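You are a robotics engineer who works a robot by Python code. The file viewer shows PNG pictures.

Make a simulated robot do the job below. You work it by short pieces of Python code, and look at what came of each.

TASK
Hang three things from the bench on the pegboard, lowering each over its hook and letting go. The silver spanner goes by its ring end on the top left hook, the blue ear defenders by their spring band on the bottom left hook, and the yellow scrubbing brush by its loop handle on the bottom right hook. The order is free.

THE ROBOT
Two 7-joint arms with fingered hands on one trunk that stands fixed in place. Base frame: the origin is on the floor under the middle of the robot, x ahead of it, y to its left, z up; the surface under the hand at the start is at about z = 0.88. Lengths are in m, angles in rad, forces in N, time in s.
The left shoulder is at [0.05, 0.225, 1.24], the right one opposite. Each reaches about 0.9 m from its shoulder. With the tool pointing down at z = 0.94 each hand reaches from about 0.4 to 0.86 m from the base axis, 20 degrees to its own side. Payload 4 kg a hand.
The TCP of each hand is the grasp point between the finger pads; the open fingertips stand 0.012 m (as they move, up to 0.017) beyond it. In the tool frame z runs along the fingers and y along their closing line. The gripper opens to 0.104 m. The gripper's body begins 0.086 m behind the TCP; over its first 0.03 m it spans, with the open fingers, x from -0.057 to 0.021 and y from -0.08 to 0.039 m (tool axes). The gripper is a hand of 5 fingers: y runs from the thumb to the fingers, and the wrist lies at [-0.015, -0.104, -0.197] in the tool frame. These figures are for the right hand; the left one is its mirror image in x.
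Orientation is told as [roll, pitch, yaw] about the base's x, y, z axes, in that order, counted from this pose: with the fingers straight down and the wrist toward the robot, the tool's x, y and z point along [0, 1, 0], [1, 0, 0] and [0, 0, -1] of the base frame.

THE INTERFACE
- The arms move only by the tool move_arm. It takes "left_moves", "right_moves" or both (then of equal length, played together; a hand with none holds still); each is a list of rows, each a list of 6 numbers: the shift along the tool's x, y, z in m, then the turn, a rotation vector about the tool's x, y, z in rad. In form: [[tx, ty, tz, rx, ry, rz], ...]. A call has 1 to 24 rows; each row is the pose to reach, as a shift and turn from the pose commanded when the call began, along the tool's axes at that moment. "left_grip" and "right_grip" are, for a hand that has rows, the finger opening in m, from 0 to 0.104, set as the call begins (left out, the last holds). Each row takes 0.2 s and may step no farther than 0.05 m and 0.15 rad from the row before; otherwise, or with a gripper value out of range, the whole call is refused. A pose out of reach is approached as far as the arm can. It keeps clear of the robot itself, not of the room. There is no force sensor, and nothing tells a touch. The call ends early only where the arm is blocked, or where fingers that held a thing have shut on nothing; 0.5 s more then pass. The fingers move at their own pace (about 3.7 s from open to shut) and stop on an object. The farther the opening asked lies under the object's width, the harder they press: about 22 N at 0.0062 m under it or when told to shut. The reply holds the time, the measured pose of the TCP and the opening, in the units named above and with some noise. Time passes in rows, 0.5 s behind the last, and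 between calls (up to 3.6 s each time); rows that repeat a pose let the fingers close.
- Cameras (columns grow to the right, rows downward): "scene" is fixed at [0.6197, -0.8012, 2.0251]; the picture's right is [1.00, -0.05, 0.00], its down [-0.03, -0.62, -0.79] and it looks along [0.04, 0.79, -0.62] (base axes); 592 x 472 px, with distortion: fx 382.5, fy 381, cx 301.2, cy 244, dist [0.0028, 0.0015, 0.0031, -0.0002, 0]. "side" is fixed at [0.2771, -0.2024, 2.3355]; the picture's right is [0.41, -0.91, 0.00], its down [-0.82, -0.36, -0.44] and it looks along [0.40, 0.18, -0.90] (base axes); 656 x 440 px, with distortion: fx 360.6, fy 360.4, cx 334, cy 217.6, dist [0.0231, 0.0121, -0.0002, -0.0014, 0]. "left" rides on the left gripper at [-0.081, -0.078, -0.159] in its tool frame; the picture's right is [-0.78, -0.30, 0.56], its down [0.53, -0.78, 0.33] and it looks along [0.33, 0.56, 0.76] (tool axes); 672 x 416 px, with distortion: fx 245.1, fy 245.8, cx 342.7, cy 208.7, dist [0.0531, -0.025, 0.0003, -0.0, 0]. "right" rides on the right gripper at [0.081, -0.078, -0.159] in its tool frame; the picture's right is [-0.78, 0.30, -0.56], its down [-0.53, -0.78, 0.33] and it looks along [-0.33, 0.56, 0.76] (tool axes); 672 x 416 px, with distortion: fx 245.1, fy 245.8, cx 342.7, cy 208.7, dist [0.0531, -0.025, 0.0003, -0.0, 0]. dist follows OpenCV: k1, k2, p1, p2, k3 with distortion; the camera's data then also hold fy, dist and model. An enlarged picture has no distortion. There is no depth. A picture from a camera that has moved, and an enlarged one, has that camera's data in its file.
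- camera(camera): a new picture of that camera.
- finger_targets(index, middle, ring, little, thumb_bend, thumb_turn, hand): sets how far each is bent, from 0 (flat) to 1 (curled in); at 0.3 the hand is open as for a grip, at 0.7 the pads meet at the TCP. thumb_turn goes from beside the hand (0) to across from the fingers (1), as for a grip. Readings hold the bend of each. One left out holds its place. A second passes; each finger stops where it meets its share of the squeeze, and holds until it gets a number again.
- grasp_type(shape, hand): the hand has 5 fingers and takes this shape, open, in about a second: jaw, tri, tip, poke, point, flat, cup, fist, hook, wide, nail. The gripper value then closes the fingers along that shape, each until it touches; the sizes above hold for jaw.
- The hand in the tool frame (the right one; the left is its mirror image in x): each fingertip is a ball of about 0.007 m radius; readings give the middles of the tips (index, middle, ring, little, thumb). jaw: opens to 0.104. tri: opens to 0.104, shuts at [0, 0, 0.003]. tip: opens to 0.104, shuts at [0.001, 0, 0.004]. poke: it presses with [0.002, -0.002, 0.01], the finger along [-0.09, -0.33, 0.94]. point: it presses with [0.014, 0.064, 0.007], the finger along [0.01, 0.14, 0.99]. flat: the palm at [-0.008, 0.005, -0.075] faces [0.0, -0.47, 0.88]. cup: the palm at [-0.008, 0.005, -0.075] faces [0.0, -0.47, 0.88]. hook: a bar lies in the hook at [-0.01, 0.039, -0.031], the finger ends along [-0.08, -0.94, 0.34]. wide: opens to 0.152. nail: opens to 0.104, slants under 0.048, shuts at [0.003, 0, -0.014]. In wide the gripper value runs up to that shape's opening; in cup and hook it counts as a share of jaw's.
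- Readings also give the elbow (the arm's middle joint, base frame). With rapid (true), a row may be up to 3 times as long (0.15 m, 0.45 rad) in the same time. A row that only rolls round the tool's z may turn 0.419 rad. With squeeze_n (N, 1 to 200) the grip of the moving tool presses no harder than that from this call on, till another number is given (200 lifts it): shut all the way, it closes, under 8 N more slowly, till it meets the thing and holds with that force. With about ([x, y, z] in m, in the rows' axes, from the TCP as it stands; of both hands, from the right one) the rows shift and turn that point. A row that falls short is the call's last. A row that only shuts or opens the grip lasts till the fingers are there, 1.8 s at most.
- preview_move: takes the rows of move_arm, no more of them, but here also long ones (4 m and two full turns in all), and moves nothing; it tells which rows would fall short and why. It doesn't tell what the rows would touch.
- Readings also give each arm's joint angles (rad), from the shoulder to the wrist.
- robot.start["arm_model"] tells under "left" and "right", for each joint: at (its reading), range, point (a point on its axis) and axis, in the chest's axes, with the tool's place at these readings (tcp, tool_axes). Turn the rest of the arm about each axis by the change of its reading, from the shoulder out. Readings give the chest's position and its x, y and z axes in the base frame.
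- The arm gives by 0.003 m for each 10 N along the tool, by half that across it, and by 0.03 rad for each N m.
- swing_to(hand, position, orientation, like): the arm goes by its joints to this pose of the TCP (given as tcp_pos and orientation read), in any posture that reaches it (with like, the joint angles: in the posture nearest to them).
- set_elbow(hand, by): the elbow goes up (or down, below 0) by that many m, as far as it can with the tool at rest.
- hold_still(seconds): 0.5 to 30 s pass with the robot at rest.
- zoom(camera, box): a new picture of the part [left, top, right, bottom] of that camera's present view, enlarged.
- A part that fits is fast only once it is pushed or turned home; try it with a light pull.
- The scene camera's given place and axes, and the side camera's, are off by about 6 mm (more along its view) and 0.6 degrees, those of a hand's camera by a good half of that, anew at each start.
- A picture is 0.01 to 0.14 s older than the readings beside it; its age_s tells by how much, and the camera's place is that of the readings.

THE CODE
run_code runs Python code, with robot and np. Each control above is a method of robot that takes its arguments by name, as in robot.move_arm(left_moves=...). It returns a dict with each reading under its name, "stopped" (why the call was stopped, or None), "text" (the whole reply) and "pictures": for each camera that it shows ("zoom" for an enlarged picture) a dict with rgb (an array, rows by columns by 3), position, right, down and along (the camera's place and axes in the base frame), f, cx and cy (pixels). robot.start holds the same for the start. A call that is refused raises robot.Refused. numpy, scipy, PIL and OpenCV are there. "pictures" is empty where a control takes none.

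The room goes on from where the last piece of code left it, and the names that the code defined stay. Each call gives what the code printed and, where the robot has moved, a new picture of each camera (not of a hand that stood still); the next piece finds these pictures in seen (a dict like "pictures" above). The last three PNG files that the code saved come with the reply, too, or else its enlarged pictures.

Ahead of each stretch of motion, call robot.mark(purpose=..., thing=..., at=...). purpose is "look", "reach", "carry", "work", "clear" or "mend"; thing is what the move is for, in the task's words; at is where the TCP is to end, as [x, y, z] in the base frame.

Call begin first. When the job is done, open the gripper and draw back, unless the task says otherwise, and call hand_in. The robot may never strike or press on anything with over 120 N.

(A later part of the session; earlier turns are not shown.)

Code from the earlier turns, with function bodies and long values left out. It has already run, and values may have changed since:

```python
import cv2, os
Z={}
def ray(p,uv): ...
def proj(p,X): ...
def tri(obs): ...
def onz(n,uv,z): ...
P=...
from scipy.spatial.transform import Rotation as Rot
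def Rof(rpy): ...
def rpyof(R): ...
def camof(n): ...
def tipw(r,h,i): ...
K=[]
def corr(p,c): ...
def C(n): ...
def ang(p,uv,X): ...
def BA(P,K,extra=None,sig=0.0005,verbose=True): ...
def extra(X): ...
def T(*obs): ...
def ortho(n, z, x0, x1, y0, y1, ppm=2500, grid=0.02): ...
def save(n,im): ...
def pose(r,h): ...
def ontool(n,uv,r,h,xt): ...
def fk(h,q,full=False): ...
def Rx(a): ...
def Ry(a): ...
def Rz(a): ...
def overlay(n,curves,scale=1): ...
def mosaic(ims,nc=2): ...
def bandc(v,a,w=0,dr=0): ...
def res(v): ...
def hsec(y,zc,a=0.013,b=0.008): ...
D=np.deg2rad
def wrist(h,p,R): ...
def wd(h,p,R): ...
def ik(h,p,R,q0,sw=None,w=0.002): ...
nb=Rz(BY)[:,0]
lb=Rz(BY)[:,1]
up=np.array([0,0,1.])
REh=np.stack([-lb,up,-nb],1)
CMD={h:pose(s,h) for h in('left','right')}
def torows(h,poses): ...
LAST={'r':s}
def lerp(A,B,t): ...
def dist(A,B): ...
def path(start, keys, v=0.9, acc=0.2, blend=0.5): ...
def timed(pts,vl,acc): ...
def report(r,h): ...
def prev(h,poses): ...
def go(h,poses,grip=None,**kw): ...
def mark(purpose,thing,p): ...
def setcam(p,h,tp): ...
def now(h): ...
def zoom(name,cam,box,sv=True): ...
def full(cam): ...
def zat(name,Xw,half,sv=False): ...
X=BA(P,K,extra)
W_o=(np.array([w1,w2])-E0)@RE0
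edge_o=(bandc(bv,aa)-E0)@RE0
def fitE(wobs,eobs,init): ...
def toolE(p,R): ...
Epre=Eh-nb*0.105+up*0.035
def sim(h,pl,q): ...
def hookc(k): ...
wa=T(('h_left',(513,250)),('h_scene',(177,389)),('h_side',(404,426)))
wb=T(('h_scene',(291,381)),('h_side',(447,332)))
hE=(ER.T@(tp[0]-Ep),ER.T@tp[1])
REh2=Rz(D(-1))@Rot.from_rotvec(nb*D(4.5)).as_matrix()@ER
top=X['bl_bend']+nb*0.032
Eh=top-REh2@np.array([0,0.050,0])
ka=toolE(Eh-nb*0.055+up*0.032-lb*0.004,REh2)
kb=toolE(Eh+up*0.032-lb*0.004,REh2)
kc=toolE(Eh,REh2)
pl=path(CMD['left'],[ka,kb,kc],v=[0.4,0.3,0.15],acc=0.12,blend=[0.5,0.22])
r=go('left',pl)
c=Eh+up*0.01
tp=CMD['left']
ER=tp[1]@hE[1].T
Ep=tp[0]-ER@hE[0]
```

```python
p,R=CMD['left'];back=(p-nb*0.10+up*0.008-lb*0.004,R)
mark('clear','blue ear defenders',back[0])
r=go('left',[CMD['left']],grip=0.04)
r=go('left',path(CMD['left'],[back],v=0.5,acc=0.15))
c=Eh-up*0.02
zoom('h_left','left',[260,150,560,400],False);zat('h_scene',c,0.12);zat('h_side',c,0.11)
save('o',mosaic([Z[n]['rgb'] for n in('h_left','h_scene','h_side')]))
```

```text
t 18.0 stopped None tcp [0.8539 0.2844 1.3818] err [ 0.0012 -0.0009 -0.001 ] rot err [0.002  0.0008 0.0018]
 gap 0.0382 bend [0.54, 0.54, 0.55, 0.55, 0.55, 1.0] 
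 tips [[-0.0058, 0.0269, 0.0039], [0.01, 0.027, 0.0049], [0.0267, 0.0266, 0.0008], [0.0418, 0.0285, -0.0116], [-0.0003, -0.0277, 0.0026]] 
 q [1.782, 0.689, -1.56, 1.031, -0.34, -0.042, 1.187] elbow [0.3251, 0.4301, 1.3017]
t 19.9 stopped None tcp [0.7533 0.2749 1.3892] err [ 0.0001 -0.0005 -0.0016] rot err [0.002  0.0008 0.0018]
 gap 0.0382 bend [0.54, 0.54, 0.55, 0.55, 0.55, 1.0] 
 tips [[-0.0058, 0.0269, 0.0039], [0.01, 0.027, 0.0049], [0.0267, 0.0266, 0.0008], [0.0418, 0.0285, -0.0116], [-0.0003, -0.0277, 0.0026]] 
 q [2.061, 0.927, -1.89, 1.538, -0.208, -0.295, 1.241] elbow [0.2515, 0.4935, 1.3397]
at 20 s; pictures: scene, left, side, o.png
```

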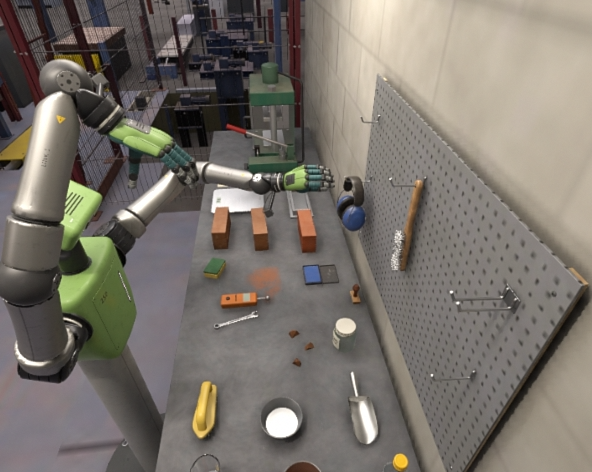

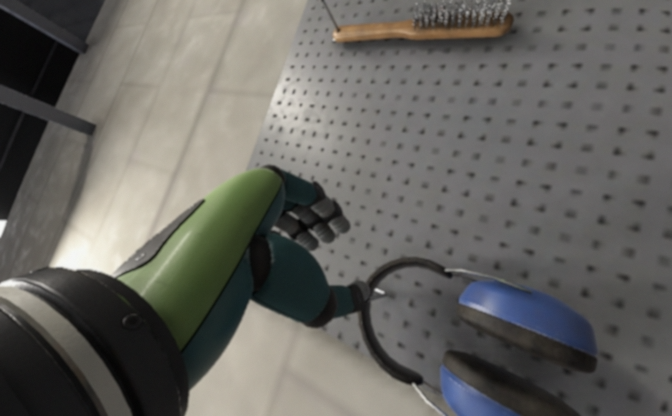

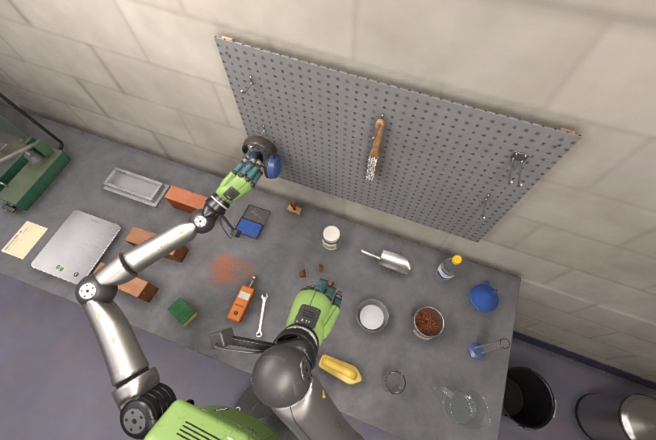

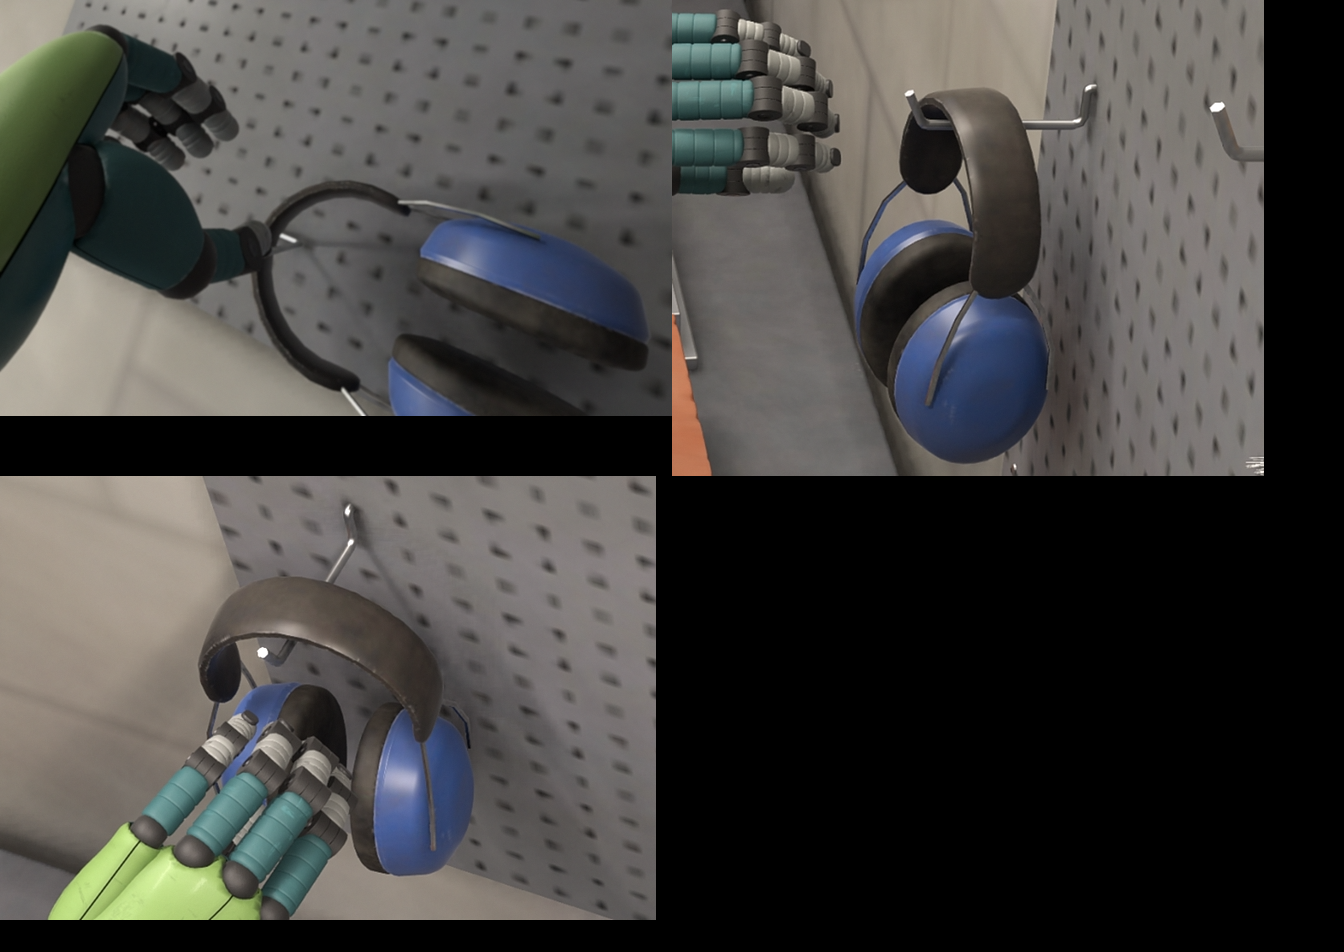

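```python
X=BA(P,K,extra)
ring0=X['ring'].copy()
zat('s1_scene',ring0,0.02);zat('s1_side',ring0,0.02);zat('s2_scene',ring0+[0.09,0.034,0],0.04)
save('o',mosaic([Z['s1_scene']['rgb'],Z['s2_scene']['rgb'],ortho('s1_side',ring0[2],0.33,0.37,0.115,0.165,10000,0.01),ortho('sp_side',0.886,0.41,0.46,0.14,0.20,8000,0.01)]))
for k in('tl','bl','br'):
    d=X[k+'_tip']-X[k+'_bend'];e=X[k+'_root']-X[k+'_bend'];print(k,np.linalg.norm(d),np.degrees(np.arcsin(d[2]/np.linalg.norm(d))),np.linalg.norm(e),np.degrees(np.arcsin(e[2]/np.linalg.norm(e))))
p=C('bl2_left');print('rod',33/p['f']*((X['bl_tip']-p['position'])@p['along']))
# spanner frame: origin ring middle, x along the shaft to the open end, z along the ring's axis (down on the bench)
def Rsp(phi,rho):
    B=np.stack([-up,lb,nb],1)
    return Rot.from_rotvec(lb*D(phi)).as_matrix()@B@Rz(D(rho))
dt=X['tl_tip']-X['tl_bend'];dt/=np.linalg.norm(dt)
for L in(0.085,0.095,0.105):
  for phi in(40,45,50):
    o=[]
    for rho in(0,-10,-20,-30,-40,10,20,30):
        R=Rsp(phi,rho);p=X['tl_tip']+dt*0.014+R@np.array([L+0.003,0,0.012]);o.append(wd('left',p,R))
    print(L,phi,np.array(o))
  R=Rsp(5,0);p=X['tl_bend']+nb*0.018-up*0.004+R@np.array([L+0.003,0,0.012]);print('end',p,wd('left',p,R))
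```

```text
scene [-0.0026  0.0034  0.0104 -0.0113 -0.0051 -0.0007] [0.0022 0.002  0.0026 0.0016 0.0017 0.0016]
side [ 0.0024 -0.0027 -0.     -0.0055  0.0016 -0.001 ] [0.002  0.0018 0.0023 0.0014 0.0013 0.0018]
left [ 0.001  -0.0013 -0.0016  0.0012  0.0003  0.    ] [0.0012 0.0012 0.0011 0.001  0.0012 0.0017]
right [-0.0012  0.0002 -0.0017  0.0013 -0.002  -0.0043] [0.0016 0.0015 0.0012 0.0019 0.0016 0.0017]
tl_tip [0.85   0.3212 1.6019] sd [0.0015 0.0013 0.0012] res [0. 0. 0.]
tl_bend [0.8595 0.3219 1.5834] sd [0.0015 0.0013 0.0012] res [0.0002 0.     0.0002]
tl_root [0.9024 0.3245 1.5815] sd [0.0015 0.0013 0.0012] res [0.0001 0.0002 0.0002]
bl_tip [0.8151 0.3193 1.4006] sd [0.0013 0.0009 0.001 ] res [0.0001 0.0001 0.0001 0.    ]
bl_bend [0.8238 0.3199 1.3829] sd [0.0014 0.0011 0.0013] res [0.0003 0.0003 0.0003]
bl_root [0.9021 0.3245 1.3779] sd [0.0015 0.0012 0.0013] res [0.0003 0.0003 0.0001]
br_tip [ 0.8694 -0.4169  1.3994] sd [0.0018 0.0018 0.0016] res [0. 0.]
br_bend [ 0.8778 -0.417   1.3826] sd [0.0018 0.0018 0.0016] res [0. 0.]
br_root [ 0.9462 -0.4125  1.3778] sd [0.0019 0.0018 0.0015] res [0. 0.]
ring [0.3463 0.1373 0.8894] sd [0.001  0.0013 0.0024] res [0.0002 0.0005 0.0006 0.0001]
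jaw1 [0.4904 0.2033 0.8857] sd [0.0012 0.0012 0.0024] res [0.0002 0.0006 0.0006 0.0004]
jaw2 [0.5    0.1903 0.8849] sd [0.0012 0.0012 0.0024] res [0.0003 0.0003 0.001  0.001 ]
ball [0.5336 0.2636 0.8947] sd [0.0012 0.0012 0.0023] res [0.0001 0.0002 0.0002 0.0001 0.0002]
button [0.379 0.254 0.914] sd [0.0011 0.0013 0.0025] res [0.0007 0.0004 0.0004 0.0008]
trA [ 0.8591 -0.4073  1.6032] sd [0.0018 0.0018 0.0013] res [0.0002 0.0003 0.0001]
trB [ 0.8602 -0.4291  1.6032] sd [0.0018 0.0019 0.0013] res [0.0001 0.0001 0.0001]
screw [ 0.9557 -0.4691  1.6595] sd [0.002  0.002  0.0014] res [0.0001 0.0002 0.0002]
mid [ 0.8481 -0.0618  1.6033] sd [0.0015 0.0013 0.0012] res [0.     0.0001 0.0001]
cap [ 0.8571 -0.4386  1.0955] sd [0.0018 0.0017 0.0017] res [0.0001 0.0002 0.0005 0.0004]
spot [0.789  0.3811 0.8841] sd [0.0016 0.0009 0.002 ] res [0.     0.0002 0.0001 0.0003]
speck [0.8102 0.5451 0.8808] sd [0.0019 0.002  0.0029] res [0.0002 0.0002 0.0003]
wire [0.6547 0.3045 0.9532] sd [0.0011 0.0009 0.0014] res [0.0003 0.0002 0.0002 0.0003 0.0002]
cost 10.30889462964409
tl 0.02081307940465157 62.60303276263226 0.04302068389845333 -2.6107187182659133
bl 0.01979275739241452 63.57136035748311 0.07854743034413013 -3.6325577802652025
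br 0.018759904964447485 63.69565448260629 0.0687650630422118 -3.992127008330076
rod 0.004735672504982933
0.085 40 [0.723  0.7434 0.7661 0.7903 0.8152 0.7058 0.6925 0.6838]
0.085 45 [0.7369 0.7577 0.7808 0.8055 0.8308 0.7193 0.7058 0.6969]
0.085 50 [0.752  0.773  0.7963 0.8212 0.8467 0.7343 0.7206 0.7116]
end [0.8818 0.3232 1.4907] 0.6888531624746874
0.095 40 [0.7134 0.7341 0.7575 0.7826 0.8086 0.6962 0.6834 0.6756]
0.095 45 [0.7271 0.7482 0.772  0.7976 0.824  0.7096 0.6965 0.6885]
0.095 50 [0.742  0.7633 0.7874 0.8132 0.8398 0.7244 0.7112 0.7031]
end [0.8809 0.3232 1.4807] 0.6844457884006018
0.105 40 [0.7037 0.7248 0.7488 0.7749 0.8021 0.6866 0.6743 0.6674]
0.105 45 [0.7172 0.7387 0.7632 0.7897 0.8173 0.6998 0.6872 0.6801]
0.105 50 [0.7321 0.7537 0.7784 0.8052 0.8331 0.7145 0.7017 0.6946]
end [0.88   0.3231 1.4708] 0.6801568900388092
at 20 s; pictures: o.png
```

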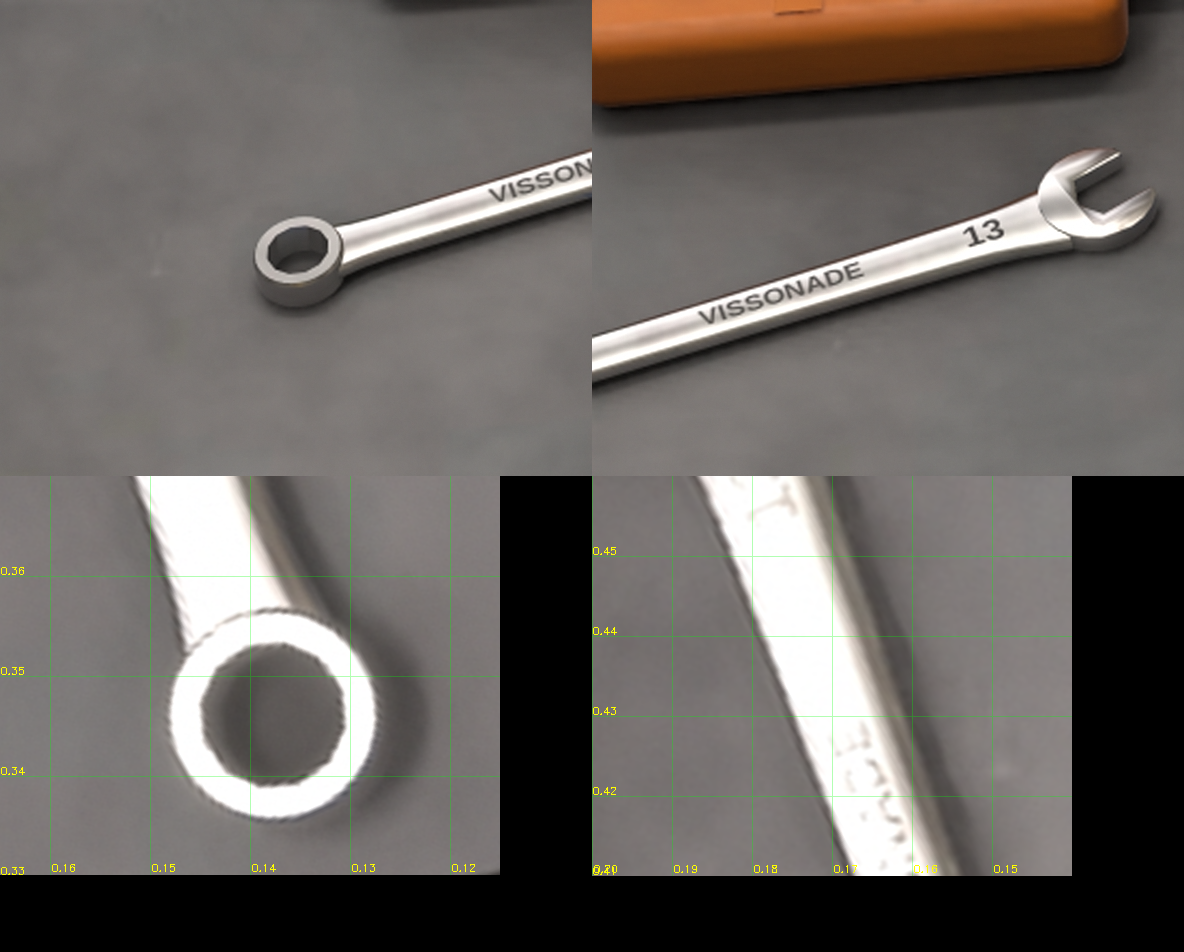

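```python
def Rsp(phi,rho,psi=0):
    B=np.stack([-up,lb,nb],1)
    return Rot.from_rotvec(lb*D(phi)).as_matrix()@B@Rx(D(psi))@Rz(D(rho))
for L in(0.11,0.12):
  for phi in(35,40,45,50):
    o=[]
    for rho in(20,30,40,50,60):
        R=Rsp(phi,rho);p=X['tl_tip']+dt*0.012+R@np.array([L+0.003,0,0.012]);o.append(wd('left',p,R))
    print(L,phi,np.array(o))
  for phi in(5,10,15,20):
    o=[]
    for rho in(0,10,20,30):
        R=Rsp(phi,rho);p=X['tl_bend']+nb*0.014-up*0.003+R@np.array([L+0.003,0,0.012]);o.append(wd('left',p,R))
    print('end',L,phi,np.array(o))
for psi in(-10,0,10):
    R=Rsp(45,40,psi);p=X['tl_tip']+dt*0.012+R@np.array([0.113,0,0.012]);print(psi,wd('left',p,R))
for phi in(40,43,45,47,49):
    R=Rsp(phi,38);p=X['tl_tip']+dt*0.012+R@np.array([0.113,0,0.012]);print(phi,wd('left',p,R));print(robot.preview_move(left_moves=torows('left',[(p-nb*0.08,R),(p,R)]))['text'].split('\n')[0])
R=Rsp(43,38);p=X['tl_tip']+dt*0.012+R@np.array([0.113,0,0.012])
for sw in(0.3,0.8,1.3,1.8): print('  ',sw,*ik('left',p,R,np.array(r['left_joint angles']),sw))
sa=D(20.6);us=np.array([np.cos(sa),np.sin(sa),0]);Rs=Rof([0,0,sa-np.pi/2]);ps=ring0+us*0.113;ps[2]=0.875
for sw in(0.3,0.8,1.3,1.8): print(' pick ',sw,*ik('left',ps,Rs,np.array([0.6,.6,-.5,1.8,0,-1.3,-1]),sw))
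```

```text
0.11 35 [0.6589 0.6527 0.6524 0.6579 0.6689]
0.11 40 [0.6695 0.6631 0.6627 0.6682 0.6795]
0.11 45 [0.6822 0.6756 0.6751 0.6807 0.6921]
0.11 50 [0.6967 0.69   0.6894 0.695  0.7064]
end 0.11 5 [0.6746 0.6664 0.6611 0.6587]
end 0.11 10 [0.6725 0.6626 0.6559 0.6529]
end 0.11 15 [0.6726 0.6611 0.6533 0.6495]
end 0.11 20 [0.6749 0.6621 0.6532 0.6487]
0.12 35 [0.6502 0.6449 0.6459 0.653  0.6658]
0.12 40 [0.6605 0.655  0.6559 0.6631 0.6762]
0.12 45 [0.673  0.6673 0.6681 0.6753 0.6886]
0.12 50 [0.6873 0.6815 0.6823 0.6895 0.7029]
end 0.12 5 [0.6705 0.6625 0.6575 0.6557]
end 0.12 10 [0.6673 0.6576 0.6514 0.6489]
end 0.12 15 [0.6664 0.6551 0.6478 0.6447]
end 0.12 20 [0.6679 0.6552 0.6468 0.6431]
-10 0.6738455848299153
0 0.6750778281960754
10 0.6788071562556579
40 0.6622647321840183
every row is in reach
43 0.6694787172734548
every row is in reach
45 0.6746892453803989
every row is in reach
47 0.680204942870834
every row is in reach
49 0.6860118128555622
left hand would fall short: row 2 (row 2: the arm is stretched; short by 0.007 m and 0.0 rad; no clear posture reaches the last pose from here; it does with the tool turned by [0.087, -0.524, 0.035] rad about the base axes)
   0.3 [ 1.945   0.1826 -0.2656  0.4896 -0.257  -1.2124  1.0001] 1.0178785099310975e-05 [0.3642 0.2835 1.3841]
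   0.8 [ 2.004   0.284  -0.7658  0.4897  0.1819 -1.2171  1.1317] 9.797027584446708e-06 [0.3524 0.3098 1.3958]
   1.3 [ 2.1086  0.3447 -1.2845  0.4899  0.6214 -1.1688  1.254 ] 1.1120009557697192e-05 [0.3356 0.3252 1.417 ]
   1.8 [ 2.2324  0.3474 -1.8126  0.49    1.0663 -1.0766  1.345 ] 1.2928577402077e-05 [0.3178 0.3259 1.4425]
 pick  0.3 [ 0.2173  0.3185 -0.0738  1.9374  0.9201 -1.702  -0.8192] 2.502185174780482e-06 [0.1412 0.3333 0.9193]
 pick  0.8 [ 0.3313  0.7052 -0.4338  1.9374  1.1797 -1.3352 -0.6104] 2.458362012162956e-06 [0.1556 0.4455 0.9888]
 pick  1.3 [ 0.742   1.0043 -1.0518  1.9375  1.3942 -0.9304 -0.4812] 3.4390079461361998e-06 [0.1942 0.511  1.0975]
 pick  1.8 [ 1.5069  1.0211 -2.0118  1.9376  1.6376 -0.5104 -0.4465] 1.0323971249071814e-05 [0.2474 0.514  1.2188]
at 20 s; pictures: scene, side
```

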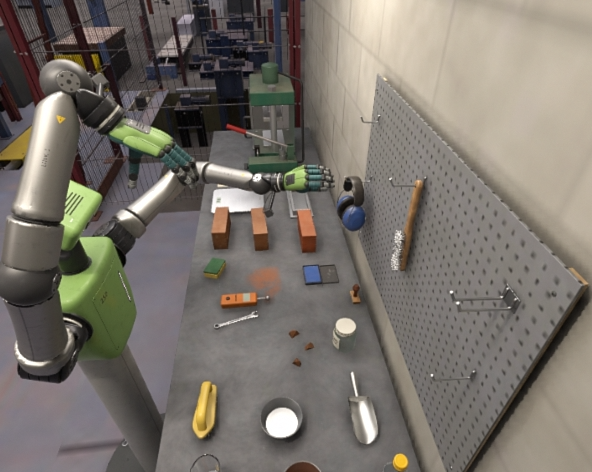

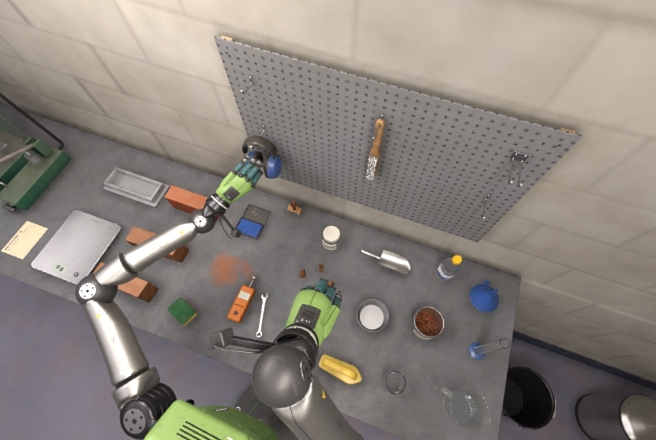

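```python
Lg=0.115
G=ring0+us*Lg;G[2]=0.8845;print(G)
al=D(4)
Rs=Rof([0,0,sa-np.pi/2])@Ry(al);print(Rs, Rs[:,2]@(-us))
ps=G-Rs@np.array([-0.003,0,-0.010])
mark('reach','silver spanner',ps)
r=robot.grasp_type(shape='nail',hand='left');LAST['r']=r;report(r,'left')
pre=(ps+up*0.05,Rs)
mid=lerp(CMD['left'],(ps+up*0.16,Rs),1.0)
pl=path(CMD['left'],[mid,pre],v=[0.88,0.7],acc=0.18,blend=0.5)
print(len(pl));sim('left',pl,r['left_joint angles']);prev('left',pl[:24])
```

```text
[0.454  0.1777 0.8845]
[[ 0.9338  0.3518  0.0653]
 [ 0.351  -0.9361  0.0245]
 [ 0.0698  0.     -0.9976]] -0.0697564737441253
t 20.8 stopped None tcp [0.7531 0.2759 1.3903] err [-0.0001  0.0005 -0.0005] rot err [0.0023 0.0001 0.0005]
 gap 0.1039 bend [0.31, 0.91, 0.92, 0.93, 0.3, 0.97] 
 tips [[0.0003, 0.0579, 0.003], [0.0088, -0.0026, -0.0448], [0.0245, -0.0076, -0.0506], [0.0361, -0.0087, -0.057], [0.0002, -0.0592, 0.0018]] 
 q [2.065, 0.925, -1.892, 1.538, -0.206, -0.293, 1.239] elbow [0.2515, 0.4935, 1.3397]
19
[0.75   0.2744 1.387 ] [ 2.08  0.93 -1.91  1.55 -0.18 -0.29  1.23] 0.0 0.513
[0.7426 0.2719 1.378 ] [ 2.12  0.94 -1.97  1.58 -0.14 -0.29  1.22] 0.0 0.506
[0.7295 0.2677 1.3623] [ 2.19  0.95 -2.06  1.64 -0.06 -0.27  1.19] 0.0 0.494
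[0.7111 0.2617 1.3401] [ 2.3   0.96 -2.19  1.7   0.04 -0.25  1.17] 0.0 0.479
[0.6874 0.254  1.3116] [ 2.42  0.95 -2.36  1.77  0.14 -0.21  1.16] 0.0 0.461
[0.6608 0.2453 1.2796] [ 2.54  0.92 -2.52  1.84  0.22 -0.15  1.17] 0.0 0.443
[0.6342 0.2366 1.2476] [ 2.58  0.93 -2.57  1.9   0.82 -0.13  0.61] 0.0 0.428
[0.6076 0.228  1.2156] [ 2.57  0.96 -2.57  1.95  1.41 -0.17  0.03] 0.0 0.415
[0.5814 0.2194 1.1837] [ 2.52  1.   -2.51  1.99  1.65 -0.27 -0.22] 0.0 0.404
[0.5563 0.2112 1.1519] [ 2.48  1.02 -2.48  2.03  1.76 -0.35 -0.32] 0.0 0.394
[0.5323 0.2034 1.1202] [ 2.43  1.02 -2.47  2.05  1.83 -0.4  -0.38] 0.0 0.387
[0.5097 0.1961 1.0886] [ 2.38  1.01 -2.47  2.07  1.89 -0.43 -0.42] 0.0 0.381
[0.4891 0.1894 1.0569] [ 2.32  1.   -2.47  2.08  1.92 -0.45 -0.44] 0.0 0.378
[0.4712 0.1835 1.0248] [ 2.25  0.97 -2.48  2.09  1.94 -0.45 -0.46] 0.0 0.377
[0.4589 0.1795 0.9919] [ 2.17  0.94 -2.49  2.08  1.94 -0.42 -0.48] 0.0 0.379
[0.4574 0.179  0.9626] [ 2.11  0.91 -2.51  2.06  1.9  -0.35 -0.47] 0.0 0.384
[0.4574 0.179  0.9415] [ 2.06  0.89 -2.53  2.05  1.87 -0.3  -0.46] 0.0 0.389
[0.4574 0.179  0.9289] [ 2.04  0.87 -2.54  2.03  1.85 -0.27 -0.46] 0.0 0.392
[0.4574 0.179  0.9247] [ 2.03  0.87 -2.55  2.03  1.84 -0.26 -0.45] 0.0 0.393
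19 rows: every row is in reach
left fingertips at the last pose, as now bent (base frame): [[0.479, 0.125, 0.922], [0.463, 0.184, 0.97], [0.476, 0.194, 0.976], [0.486, 0.198, 0.984], [0.438, 0.234, 0.922]]
at 21 s; pictures: scene, left, side
```

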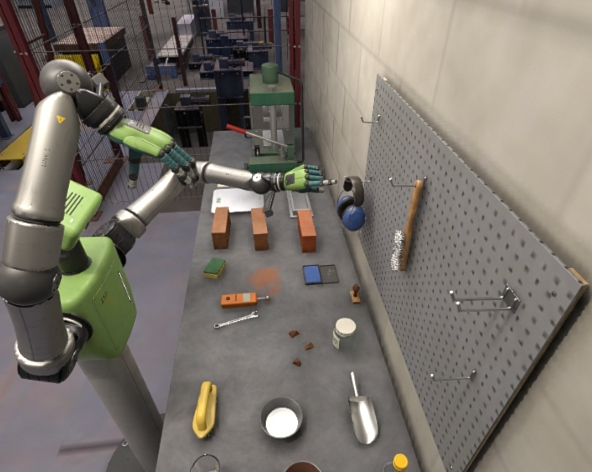

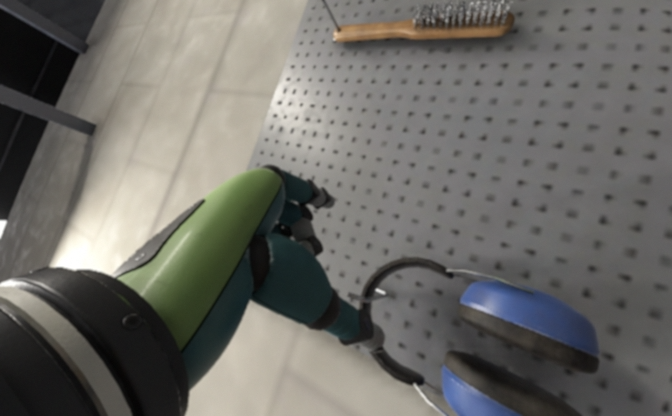

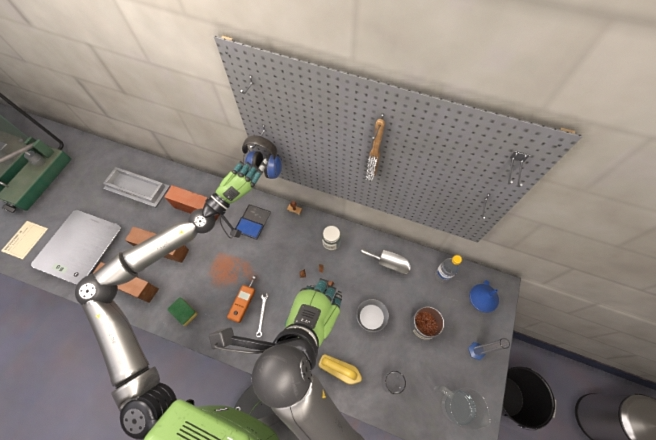

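```python
m1=(np.array([0.62,0.22,1.22]),Rof([0,D(-25),D(-50)]))
pl=path(CMD['left'],[m1,(ps+up*0.14,Rs),pre],v=[0.85,0.85,0.6],acc=0.18,blend=0.5)
print(len(pl));sim('left',pl,r['left_joint angles']);prev('left',pl[:24])
```

```text
22
[0.7516 0.2747 1.3887] [ 2.08  0.93 -1.91  1.55 -0.19 -0.29  1.24] 0.0 0.515
[0.7472 0.2729 1.3832] [ 2.11  0.93 -1.95  1.56 -0.14 -0.28  1.23] 0.0 0.512
[0.7399 0.2699 1.3738] [ 2.17  0.93 -2.03  1.58 -0.06 -0.25  1.23] 0.0 0.507
[0.7296 0.2656 1.3605] [ 2.26  0.93 -2.14  1.6   0.04 -0.2   1.24] 0.0 0.502
[0.7163 0.2601 1.3436] [ 2.36  0.91 -2.28  1.63  0.14 -0.14  1.27] 0.0 0.496
[0.7018 0.254  1.325 ] [ 2.46  0.88 -2.42  1.64  0.22 -0.05  1.33] 0.0 0.493
[0.6873 0.248  1.3064] [ 2.53  0.84 -2.53  1.65  0.27  0.05  1.4 ] 0.0 0.491
[0.672  0.2418 1.2867] [ 2.54  0.84 -2.57  1.65  0.    0.14  1.74] 0.0 0.49
[0.6544 0.235  1.2642] [ 2.53  0.85 -2.57  1.66 -0.13  0.24  1.92] 0.0 0.488
[0.6337 0.2276 1.2378] [ 2.52  0.87 -2.57  1.68 -0.19  0.33  2.01] 0.0 0.484
[0.6095 0.2196 1.207 ] [ 2.5   0.88 -2.57  1.71 -0.25  0.4   2.07] 0.0 0.477
[0.5847 0.212  1.1755] [ 2.47  0.9  -2.57  1.76 -0.31  0.45  2.12] 0.0 0.465
[0.5598 0.205  1.144 ] [ 2.45  0.91 -2.57  1.82 -0.41  0.47  2.18] 0.0 0.45
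[0.5348 0.1985 1.1125] [ 2.42  0.92 -2.57  1.89 -0.54  0.46  2.25] 0.0 0.432
[0.5113 0.1926 1.0813] [ 2.39  0.93 -2.57  1.95 -0.69  0.44  2.33] 0.0 0.414
[0.4905 0.1874 1.0506] [ 2.34  0.92 -2.57  2.01 -0.83  0.42  2.42] 0.0 0.399
[0.473  0.183  1.0203] [ 2.29  0.91 -2.57  2.05 -0.97  0.4   2.5 ] 0.0 0.387
[0.4607 0.1799 0.9902] [ 2.22  0.9  -2.57  2.07 -1.1   0.36  2.58] 0.0 0.381
[0.4574 0.179  0.962 ] [ 2.14  0.88 -2.57  2.06 -1.18  0.32  2.63] 0.0 0.384
[0.4574 0.179  0.9413] [ 2.08  0.87 -2.57  2.05 -1.24  0.28  2.65] 0.0 0.389
[0.4574 0.179  0.9289] [ 2.05  0.86 -2.57  2.03 -1.27  0.25  2.67] 0.0 0.392
[0.4574 0.179  0.9247] [ 2.04  0.86 -2.57  2.03 -1.28  0.25  2.67] 0.0 0.393
22 rows: every row is in reach
left fingertips at the last pose, as now bent (base frame): [[0.479, 0.125, 0.922], [0.463, 0.184, 0.97], [0.476, 0.194, 0.976], [0.486, 0.198, 0.984], [0.438, 0.234, 0.922]]
at 21 s; pictures: scene, side
```

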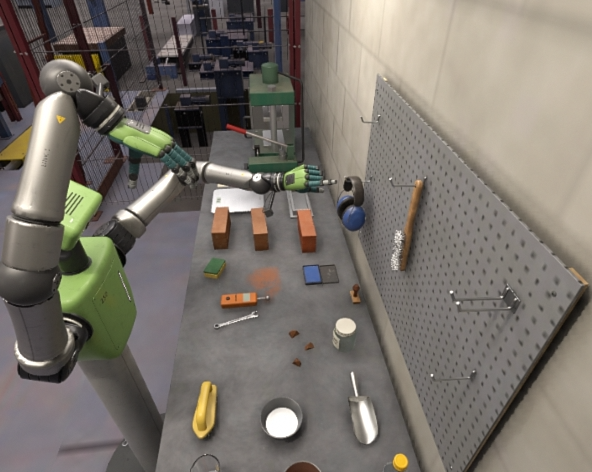

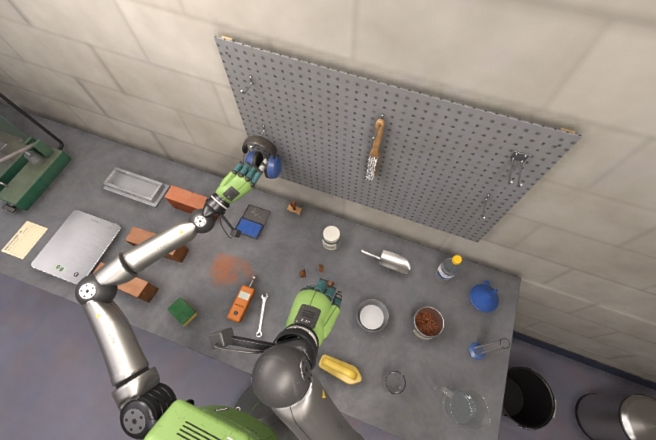

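```python
hi=(ps+up*0.16,Rs)
qg,e,el=ik('left',*hi,np.array([0.6,.6,-.5,1.8,1,-1.3,-.5]),1.0);print(qg,e,el)
q0=np.array(r['left_joint angles']);ok=True
for t in np.linspace(0,1,11):
    p,R,pts,_=fk('left',q0*(1-t)+qg*t,True);print(p,pts[3],pts[5]);ok&=(p[0]<0.775 and p[2]>1.0)
print(ok)
def swing(h,T_,like):
    r=robot.swing_to(hand=h,position=[float(v) for v in T_[0]],orientation=[float(v) for v in rpyof(T_[1])],like=[float(v) for v in like])
    LAST['r']=r;CMD[h]=T_;report(r,h);return r
if ok:
    r=swing('left',hi,qg)
    if not r['stopped']: r=go('left',path(CMD['left'],[(ps+up*0.035,Rs)],v=0.2,acc=0.1),grip=0.023)
```

```text
[ 0.7446  0.8886 -0.5565  2.0928  1.4163 -1.4261 -0.3368] 7.262918817029546e-07 [0.2176 0.49   1.0833]
[0.7533 0.2744 1.3917] [0.2518 0.4931 1.3416] [0.537  0.3297 1.3772]
[0.7531 0.2582 1.36  ] [0.2639 0.4918 1.3171] [0.5346 0.3055 1.3537]
[0.7486 0.2465 1.3213] [0.2728 0.4908 1.2911] [0.5287 0.2856 1.3327]
[0.7381 0.2366 1.2768] [0.2782 0.49   1.2641] [0.5201 0.2702 1.3142]
[0.7199 0.2267 1.2293] [0.2801 0.4894 1.2365] [0.5095 0.2594 1.298 ]
[0.693  0.2161 1.1818] [0.2785 0.4891 1.2087] [0.4974 0.253  1.2839]
[0.6576 0.205  1.1378] [0.2732 0.4889 1.1812] [0.4842 0.2509 1.2715]
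[0.6145 0.1945 1.0999] [0.2643 0.4889 1.1544] [0.47   0.2528 1.2605]
[0.5654 0.1857 1.0699] [0.252  0.4891 1.1289] [0.4549 0.2581 1.2505]
[0.5123 0.1803 1.0483] [0.2363 0.4895 1.105 ] [0.4389 0.2665 1.2412]
[0.4574 0.179  1.0347] [0.2176 0.49   1.0833] [0.4218 0.2772 1.2326]
True
t 24.1 stopped None tcp [0.458  0.1797 1.034 ] err [ 0.0006  0.0007 -0.0007] rot err [-0.004  -0.0007  0.0043]
 gap 0.1039 bend [0.3, 0.93, 0.95, 0.96, 0.3, 0.97] 
 tips [[-0.0001, 0.0569, 0.0015], [0.0086, -0.0045, -0.0474], [0.0248, -0.0071, -0.0549], [0.0368, -0.0074, -0.0614], [0.0002, -0.0592, 0.0018]] 
 q [0.745, 0.894, -0.562, 2.094, 1.417, -1.417, -0.333] elbow [0.2186, 0.4906, 1.084]
t 27.5 stopped None tcp [0.4572 0.1806 0.9103] err [-0.0002  0.0016  0.0006] rot err [-0.0022  0.0001  0.0063]
 gap 0.0226 bend [0.71, 0.93, 0.95, 0.96, 0.5, 1.0] 
 tips [[-0.0033, 0.019, -0.0132], [0.0086, -0.0045, -0.0474], [0.0248, -0.0071, -0.0549], [0.0355, -0.0084, -0.0622], [-0.0018, -0.0194, -0.0152]] 
 q [0.501, 0.89, -0.642, 2.014, 1.253, -1.176, -0.49] elbow [0.1736, 0.4904, 1.0493]
at 27 s; pictures: scene, left, side
```

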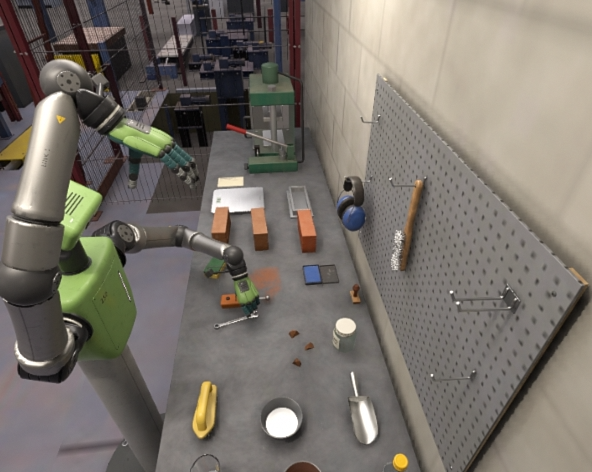

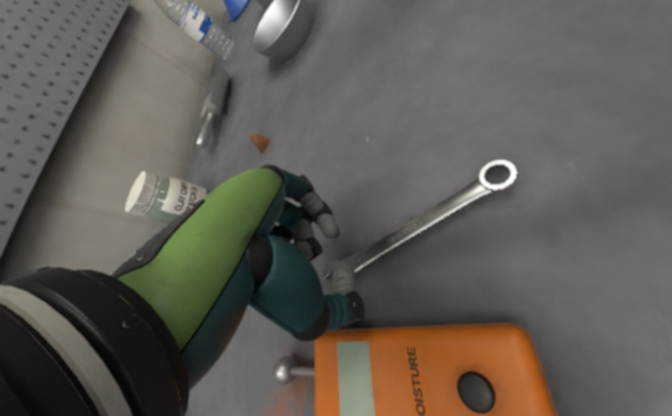

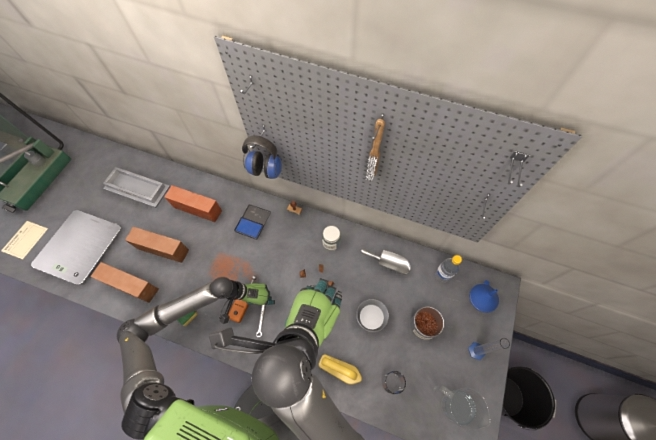

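```python
def now(h): return lerp(CMD[h],pose(LAST['r'],h),0.75)
r2=r
zat('r2_left',ring0,0.025);zoom('n_left','left',[270,175,400,345],False);zoom('m_left','left',[260,310,520,416],False);zat('n_scene',G+up*0.03,0.055);zat('n_right',G+up*0.03,0.055);zat('n_side',G+up*0.03,0.055)
tips=[[tipw(r,'left',0)],[tipw(r,'left',4)],[G],[ring0],[X['ball']],[X['button']]]
save('o',mosaic([overlay(n,tips) for n in('r2_left','n_left','n_scene','n_right','n_side','m_left')]))
```

```text
at 27 s; pictures: o.png
```

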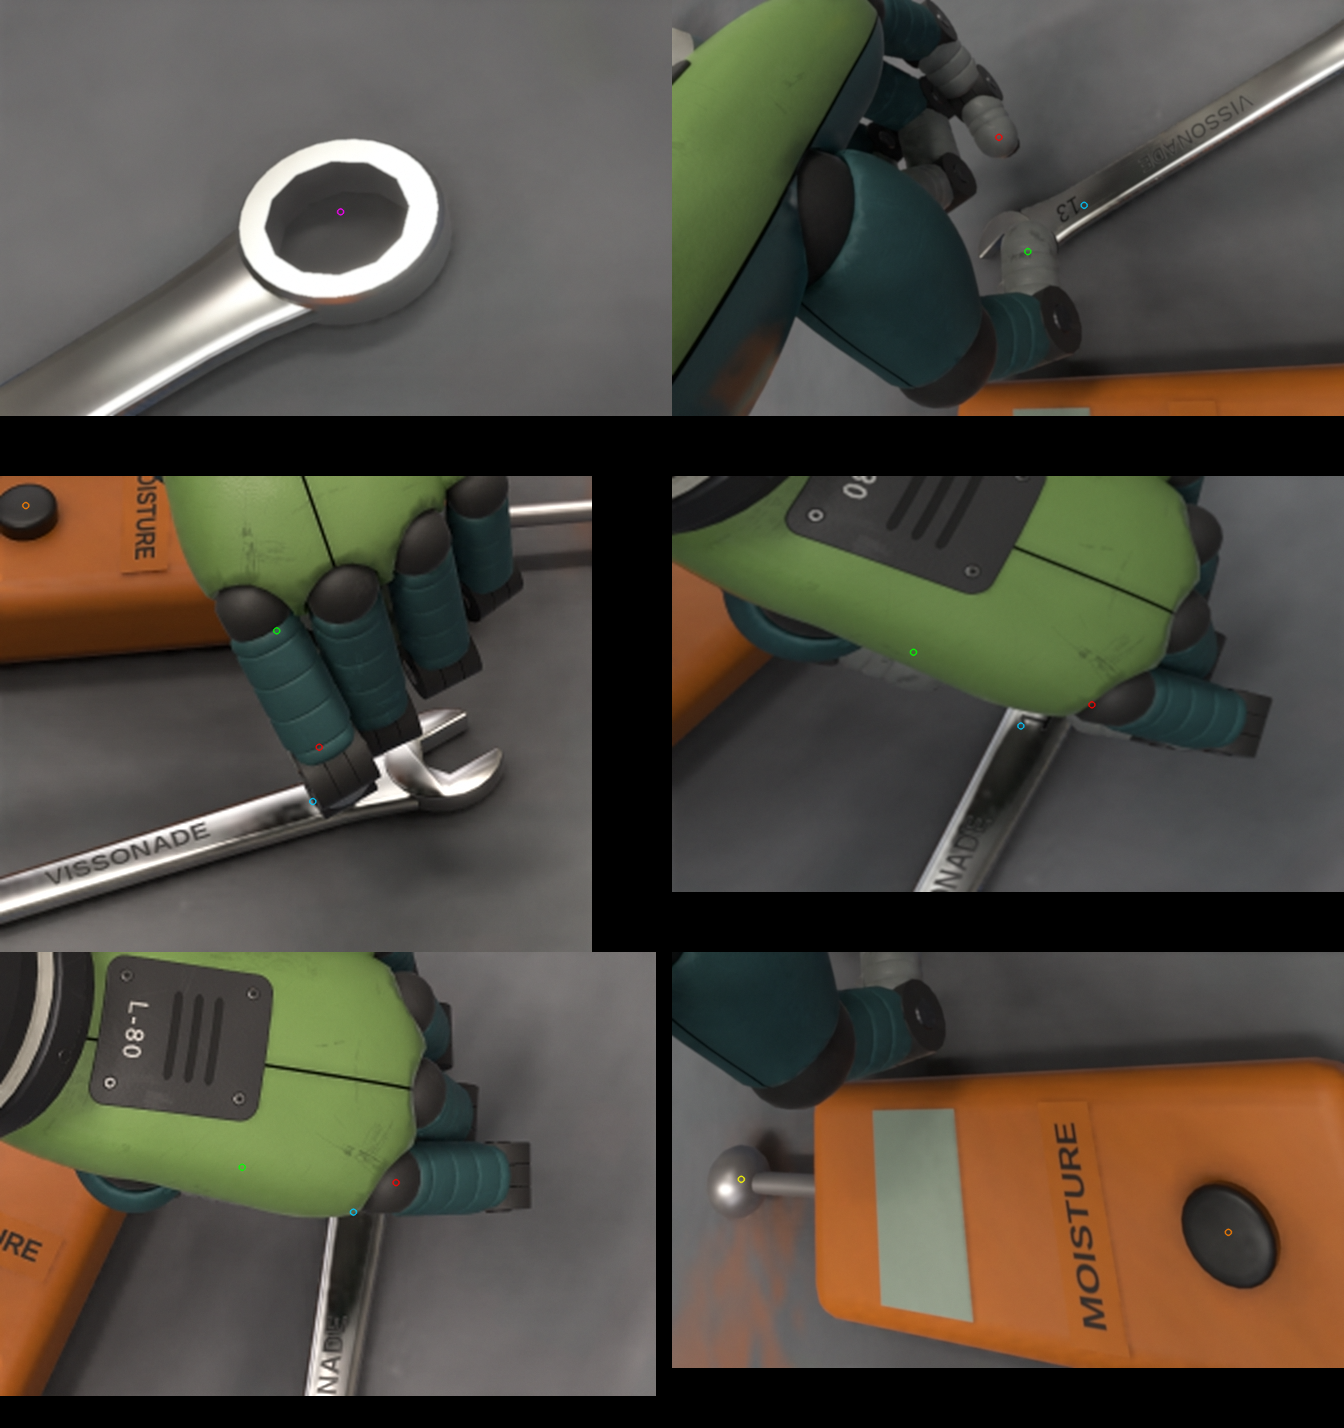

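```python
P['ring'].append(('r2_left',(338.5,218.5)));P['button'].append(('m_left',(560,284)));P['ball'].append(('m_left',(66,231)))
X=BA(P,K,extra,sig=0.0007)
ring0=X['ring'].copy()
print('thumb IP',ontool('n_left',(390,315),r,'left',-0.010),'index DIP',ontool('n_left',(317,82),r,'left',-0.012))
def mk(im,pts,x1,y1,ppm):
    for p in pts: cv2.circle(im,(int((y1-p[1])*ppm),int((x1-p[0])*ppm)),3,(255,0,0),1)
    return im
line=[ring0+us*l for l in(0.02,0.04,0.06,0.08,0.1,0.115,0.13)]
save('o',np.hstack([mk(ortho(n,ring0[2]-0.0045,0.33,0.51,0.12,0.22,4400,0.01),line,0.51,0.22,4400) for n in('sp_side','sp_scene','n_left')]))
```

```text
scene [-0.003   0.0036  0.0107 -0.0109 -0.0048 -0.0007] [0.0022 0.0021 0.002  0.0017 0.0016 0.0015]
side [ 0.0027 -0.0024  0.0004 -0.0052  0.0012 -0.0007] [0.002  0.002  0.0022 0.0015 0.0014 0.0015]
left [ 0.0008 -0.0017 -0.0014  0.0011  0.0002  0.0008] [0.0008 0.0007 0.001  0.0008 0.0008 0.0012]
right [-0.0011  0.0001 -0.0016  0.0014 -0.0024 -0.0038] [0.0017 0.0015 0.0012 0.002  0.0016 0.0014]
tl_tip [0.8499 0.3208 1.6022] sd [0.0014 0.0011 0.0012] res [0.     0.0001 0.0001]
tl_bend [0.8594 0.3216 1.5837] sd [0.0014 0.0011 0.0012] res [0.0001 0.     0.0002]
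tl_root [0.9023 0.3241 1.5817] sd [0.0013 0.001  0.0012] res [0.0001 0.0002 0.0002]
bl_tip [0.815  0.319  1.4011] sd [0.0008 0.0007 0.0008] res [0.0001 0.0001 0.0001 0.    ]
bl_bend [0.8238 0.3197 1.3834] sd [0.0012 0.0011 0.0015] res [0.0003 0.0002 0.0003]
bl_root [0.9021 0.3243 1.3783] sd [0.0013 0.001  0.0014] res [0.0003 0.0003 0.0001]
br_tip [ 0.8692 -0.4167  1.3994] sd [0.0016 0.0015 0.0019] res [0. 0.]
br_bend [ 0.8776 -0.4168  1.3826] sd [0.0017 0.0015 0.0019] res [0. 0.]
br_root [ 0.9459 -0.4123  1.378 ] sd [0.0017 0.0015 0.0017] res [0. 0.]
ring [0.3468 0.1377 0.8895] sd [0.0005 0.0007 0.0015] res [0.0003 0.0005 0.0005 0.0001 0.0003]
jaw1 [0.4906 0.2037 0.8859] sd [0.0008 0.001  0.0026] res [0.0002 0.0006 0.0006 0.0004]
jaw2 [0.5002 0.1906 0.8852] sd [0.0008 0.001  0.0026] res [0.0003 0.0003 0.001  0.001 ]
ball [0.5338 0.2639 0.8959] sd [0.0008 0.0006 0.0015] res [0.0003 0.0003 0.0001 0.0003 0.0002 0.0005]
button [0.3789 0.2544 0.9132] sd [0.0006 0.0007 0.0024] res [0.0008 0.0003 0.0005 0.0007 0.0004]
trA [ 0.8589 -0.4072  1.6031] sd [0.0017 0.0016 0.0014] res [0.0002 0.0003 0.0001]
trB [ 0.86   -0.429   1.6031] sd [0.0017 0.0016 0.0014] res [0.0001 0.0001 0.0001]
screw [ 0.9554 -0.469   1.6594] sd [0.0019 0.0018 0.0015] res [0.0001 0.0002 0.0001]
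mid [ 0.8479 -0.0619  1.6034] sd [0.0014 0.0012 0.0013] res [0.     0.0001 0.0001]
cap [ 0.857  -0.4382  1.0955] sd [0.0015 0.0013 0.0018] res [0.0001 0.0002 0.0004 0.0003]
spot [0.7891 0.3814 0.8843] sd [0.0011 0.0008 0.0022] res [0.0001 0.0001 0.0001 0.0003]
speck [0.8103 0.5451 0.8812] sd [0.0016 0.0022 0.0034] res [0.0002 0.0003 0.0003]
wire [0.6549 0.3049 0.9533] sd [0.0006 0.0006 0.0015] res [0.0004 0.0001 0.0002 0.0003 0.0003]
cost 9.886959115064553
thumb IP [-0.01   -0.0407 -0.0233] index DIP [-0.012   0.0312 -0.024 ]
at 27 s; pictures: o.png
```

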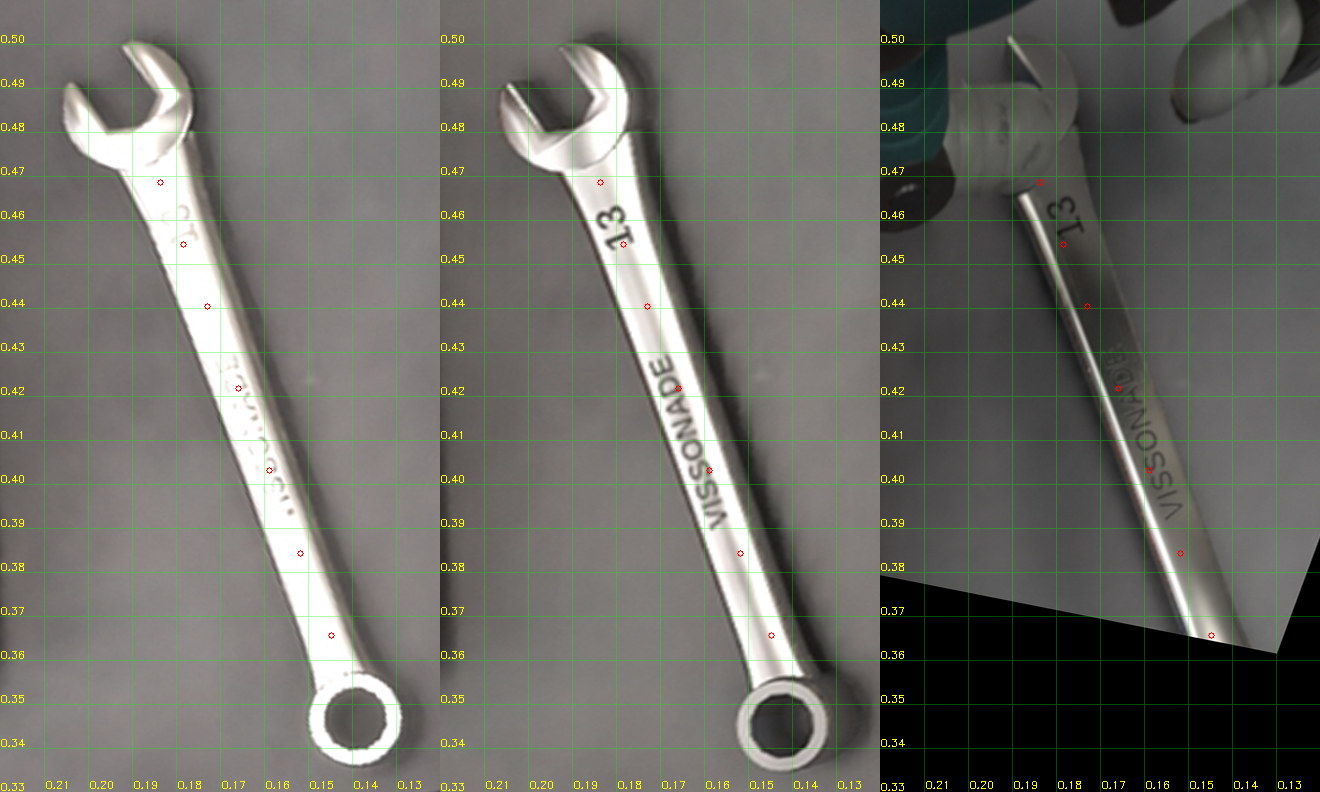

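```python
sa=D(20.3);us=np.array([np.cos(sa),np.sin(sa),0]);Lg=0.113
G=ring0+us*Lg;G[2]=0.8845
Rs=Rof([0,0,sa-np.pi/2-0.003])@Ry(D(3))
ps=G-Rs@np.array([-0.0026,0,-0.010]);ps[1]-=0.001;ps[2]=0.8755
r=go('left',path(CMD['left'],[(ps,Rs)],v=0.18,acc=0.08))
zoom('n_left','left',[290,190,400,335],False);zat('n_scene',G+up*0.01,0.04);zat('n_right',G+up*0.01,0.05);zat('nail_scene',tipw(r,'right',4),0.02)
save('o',mosaic([Z[n]['rgb'] for n in('n_left','n_scene','n_right','nail_scene')]))
```

```text
t 29.2 stopped None tcp [0.4554 0.1764 0.875 ] err [-0.0003 -0.0006 -0.0005] rot err [ 0.0053  0.0002 -0.0025]
 gap 0.0226 bend [0.71, 0.93, 0.95, 0.96, 0.5, 1.0] 
 tips [[-0.0033, 0.019, -0.0132], [0.0086, -0.0045, -0.0474], [0.0248, -0.0071, -0.0549], [0.0355, -0.0084, -0.0622], [-0.0018, -0.0194, -0.0152]] 
 q [0.463, 0.864, -0.674, 1.96, 1.23, -1.134, -0.543] elbow [0.1694, 0.4824, 1.0335]
at 29 s; pictures: scene, left, side, o.png
```

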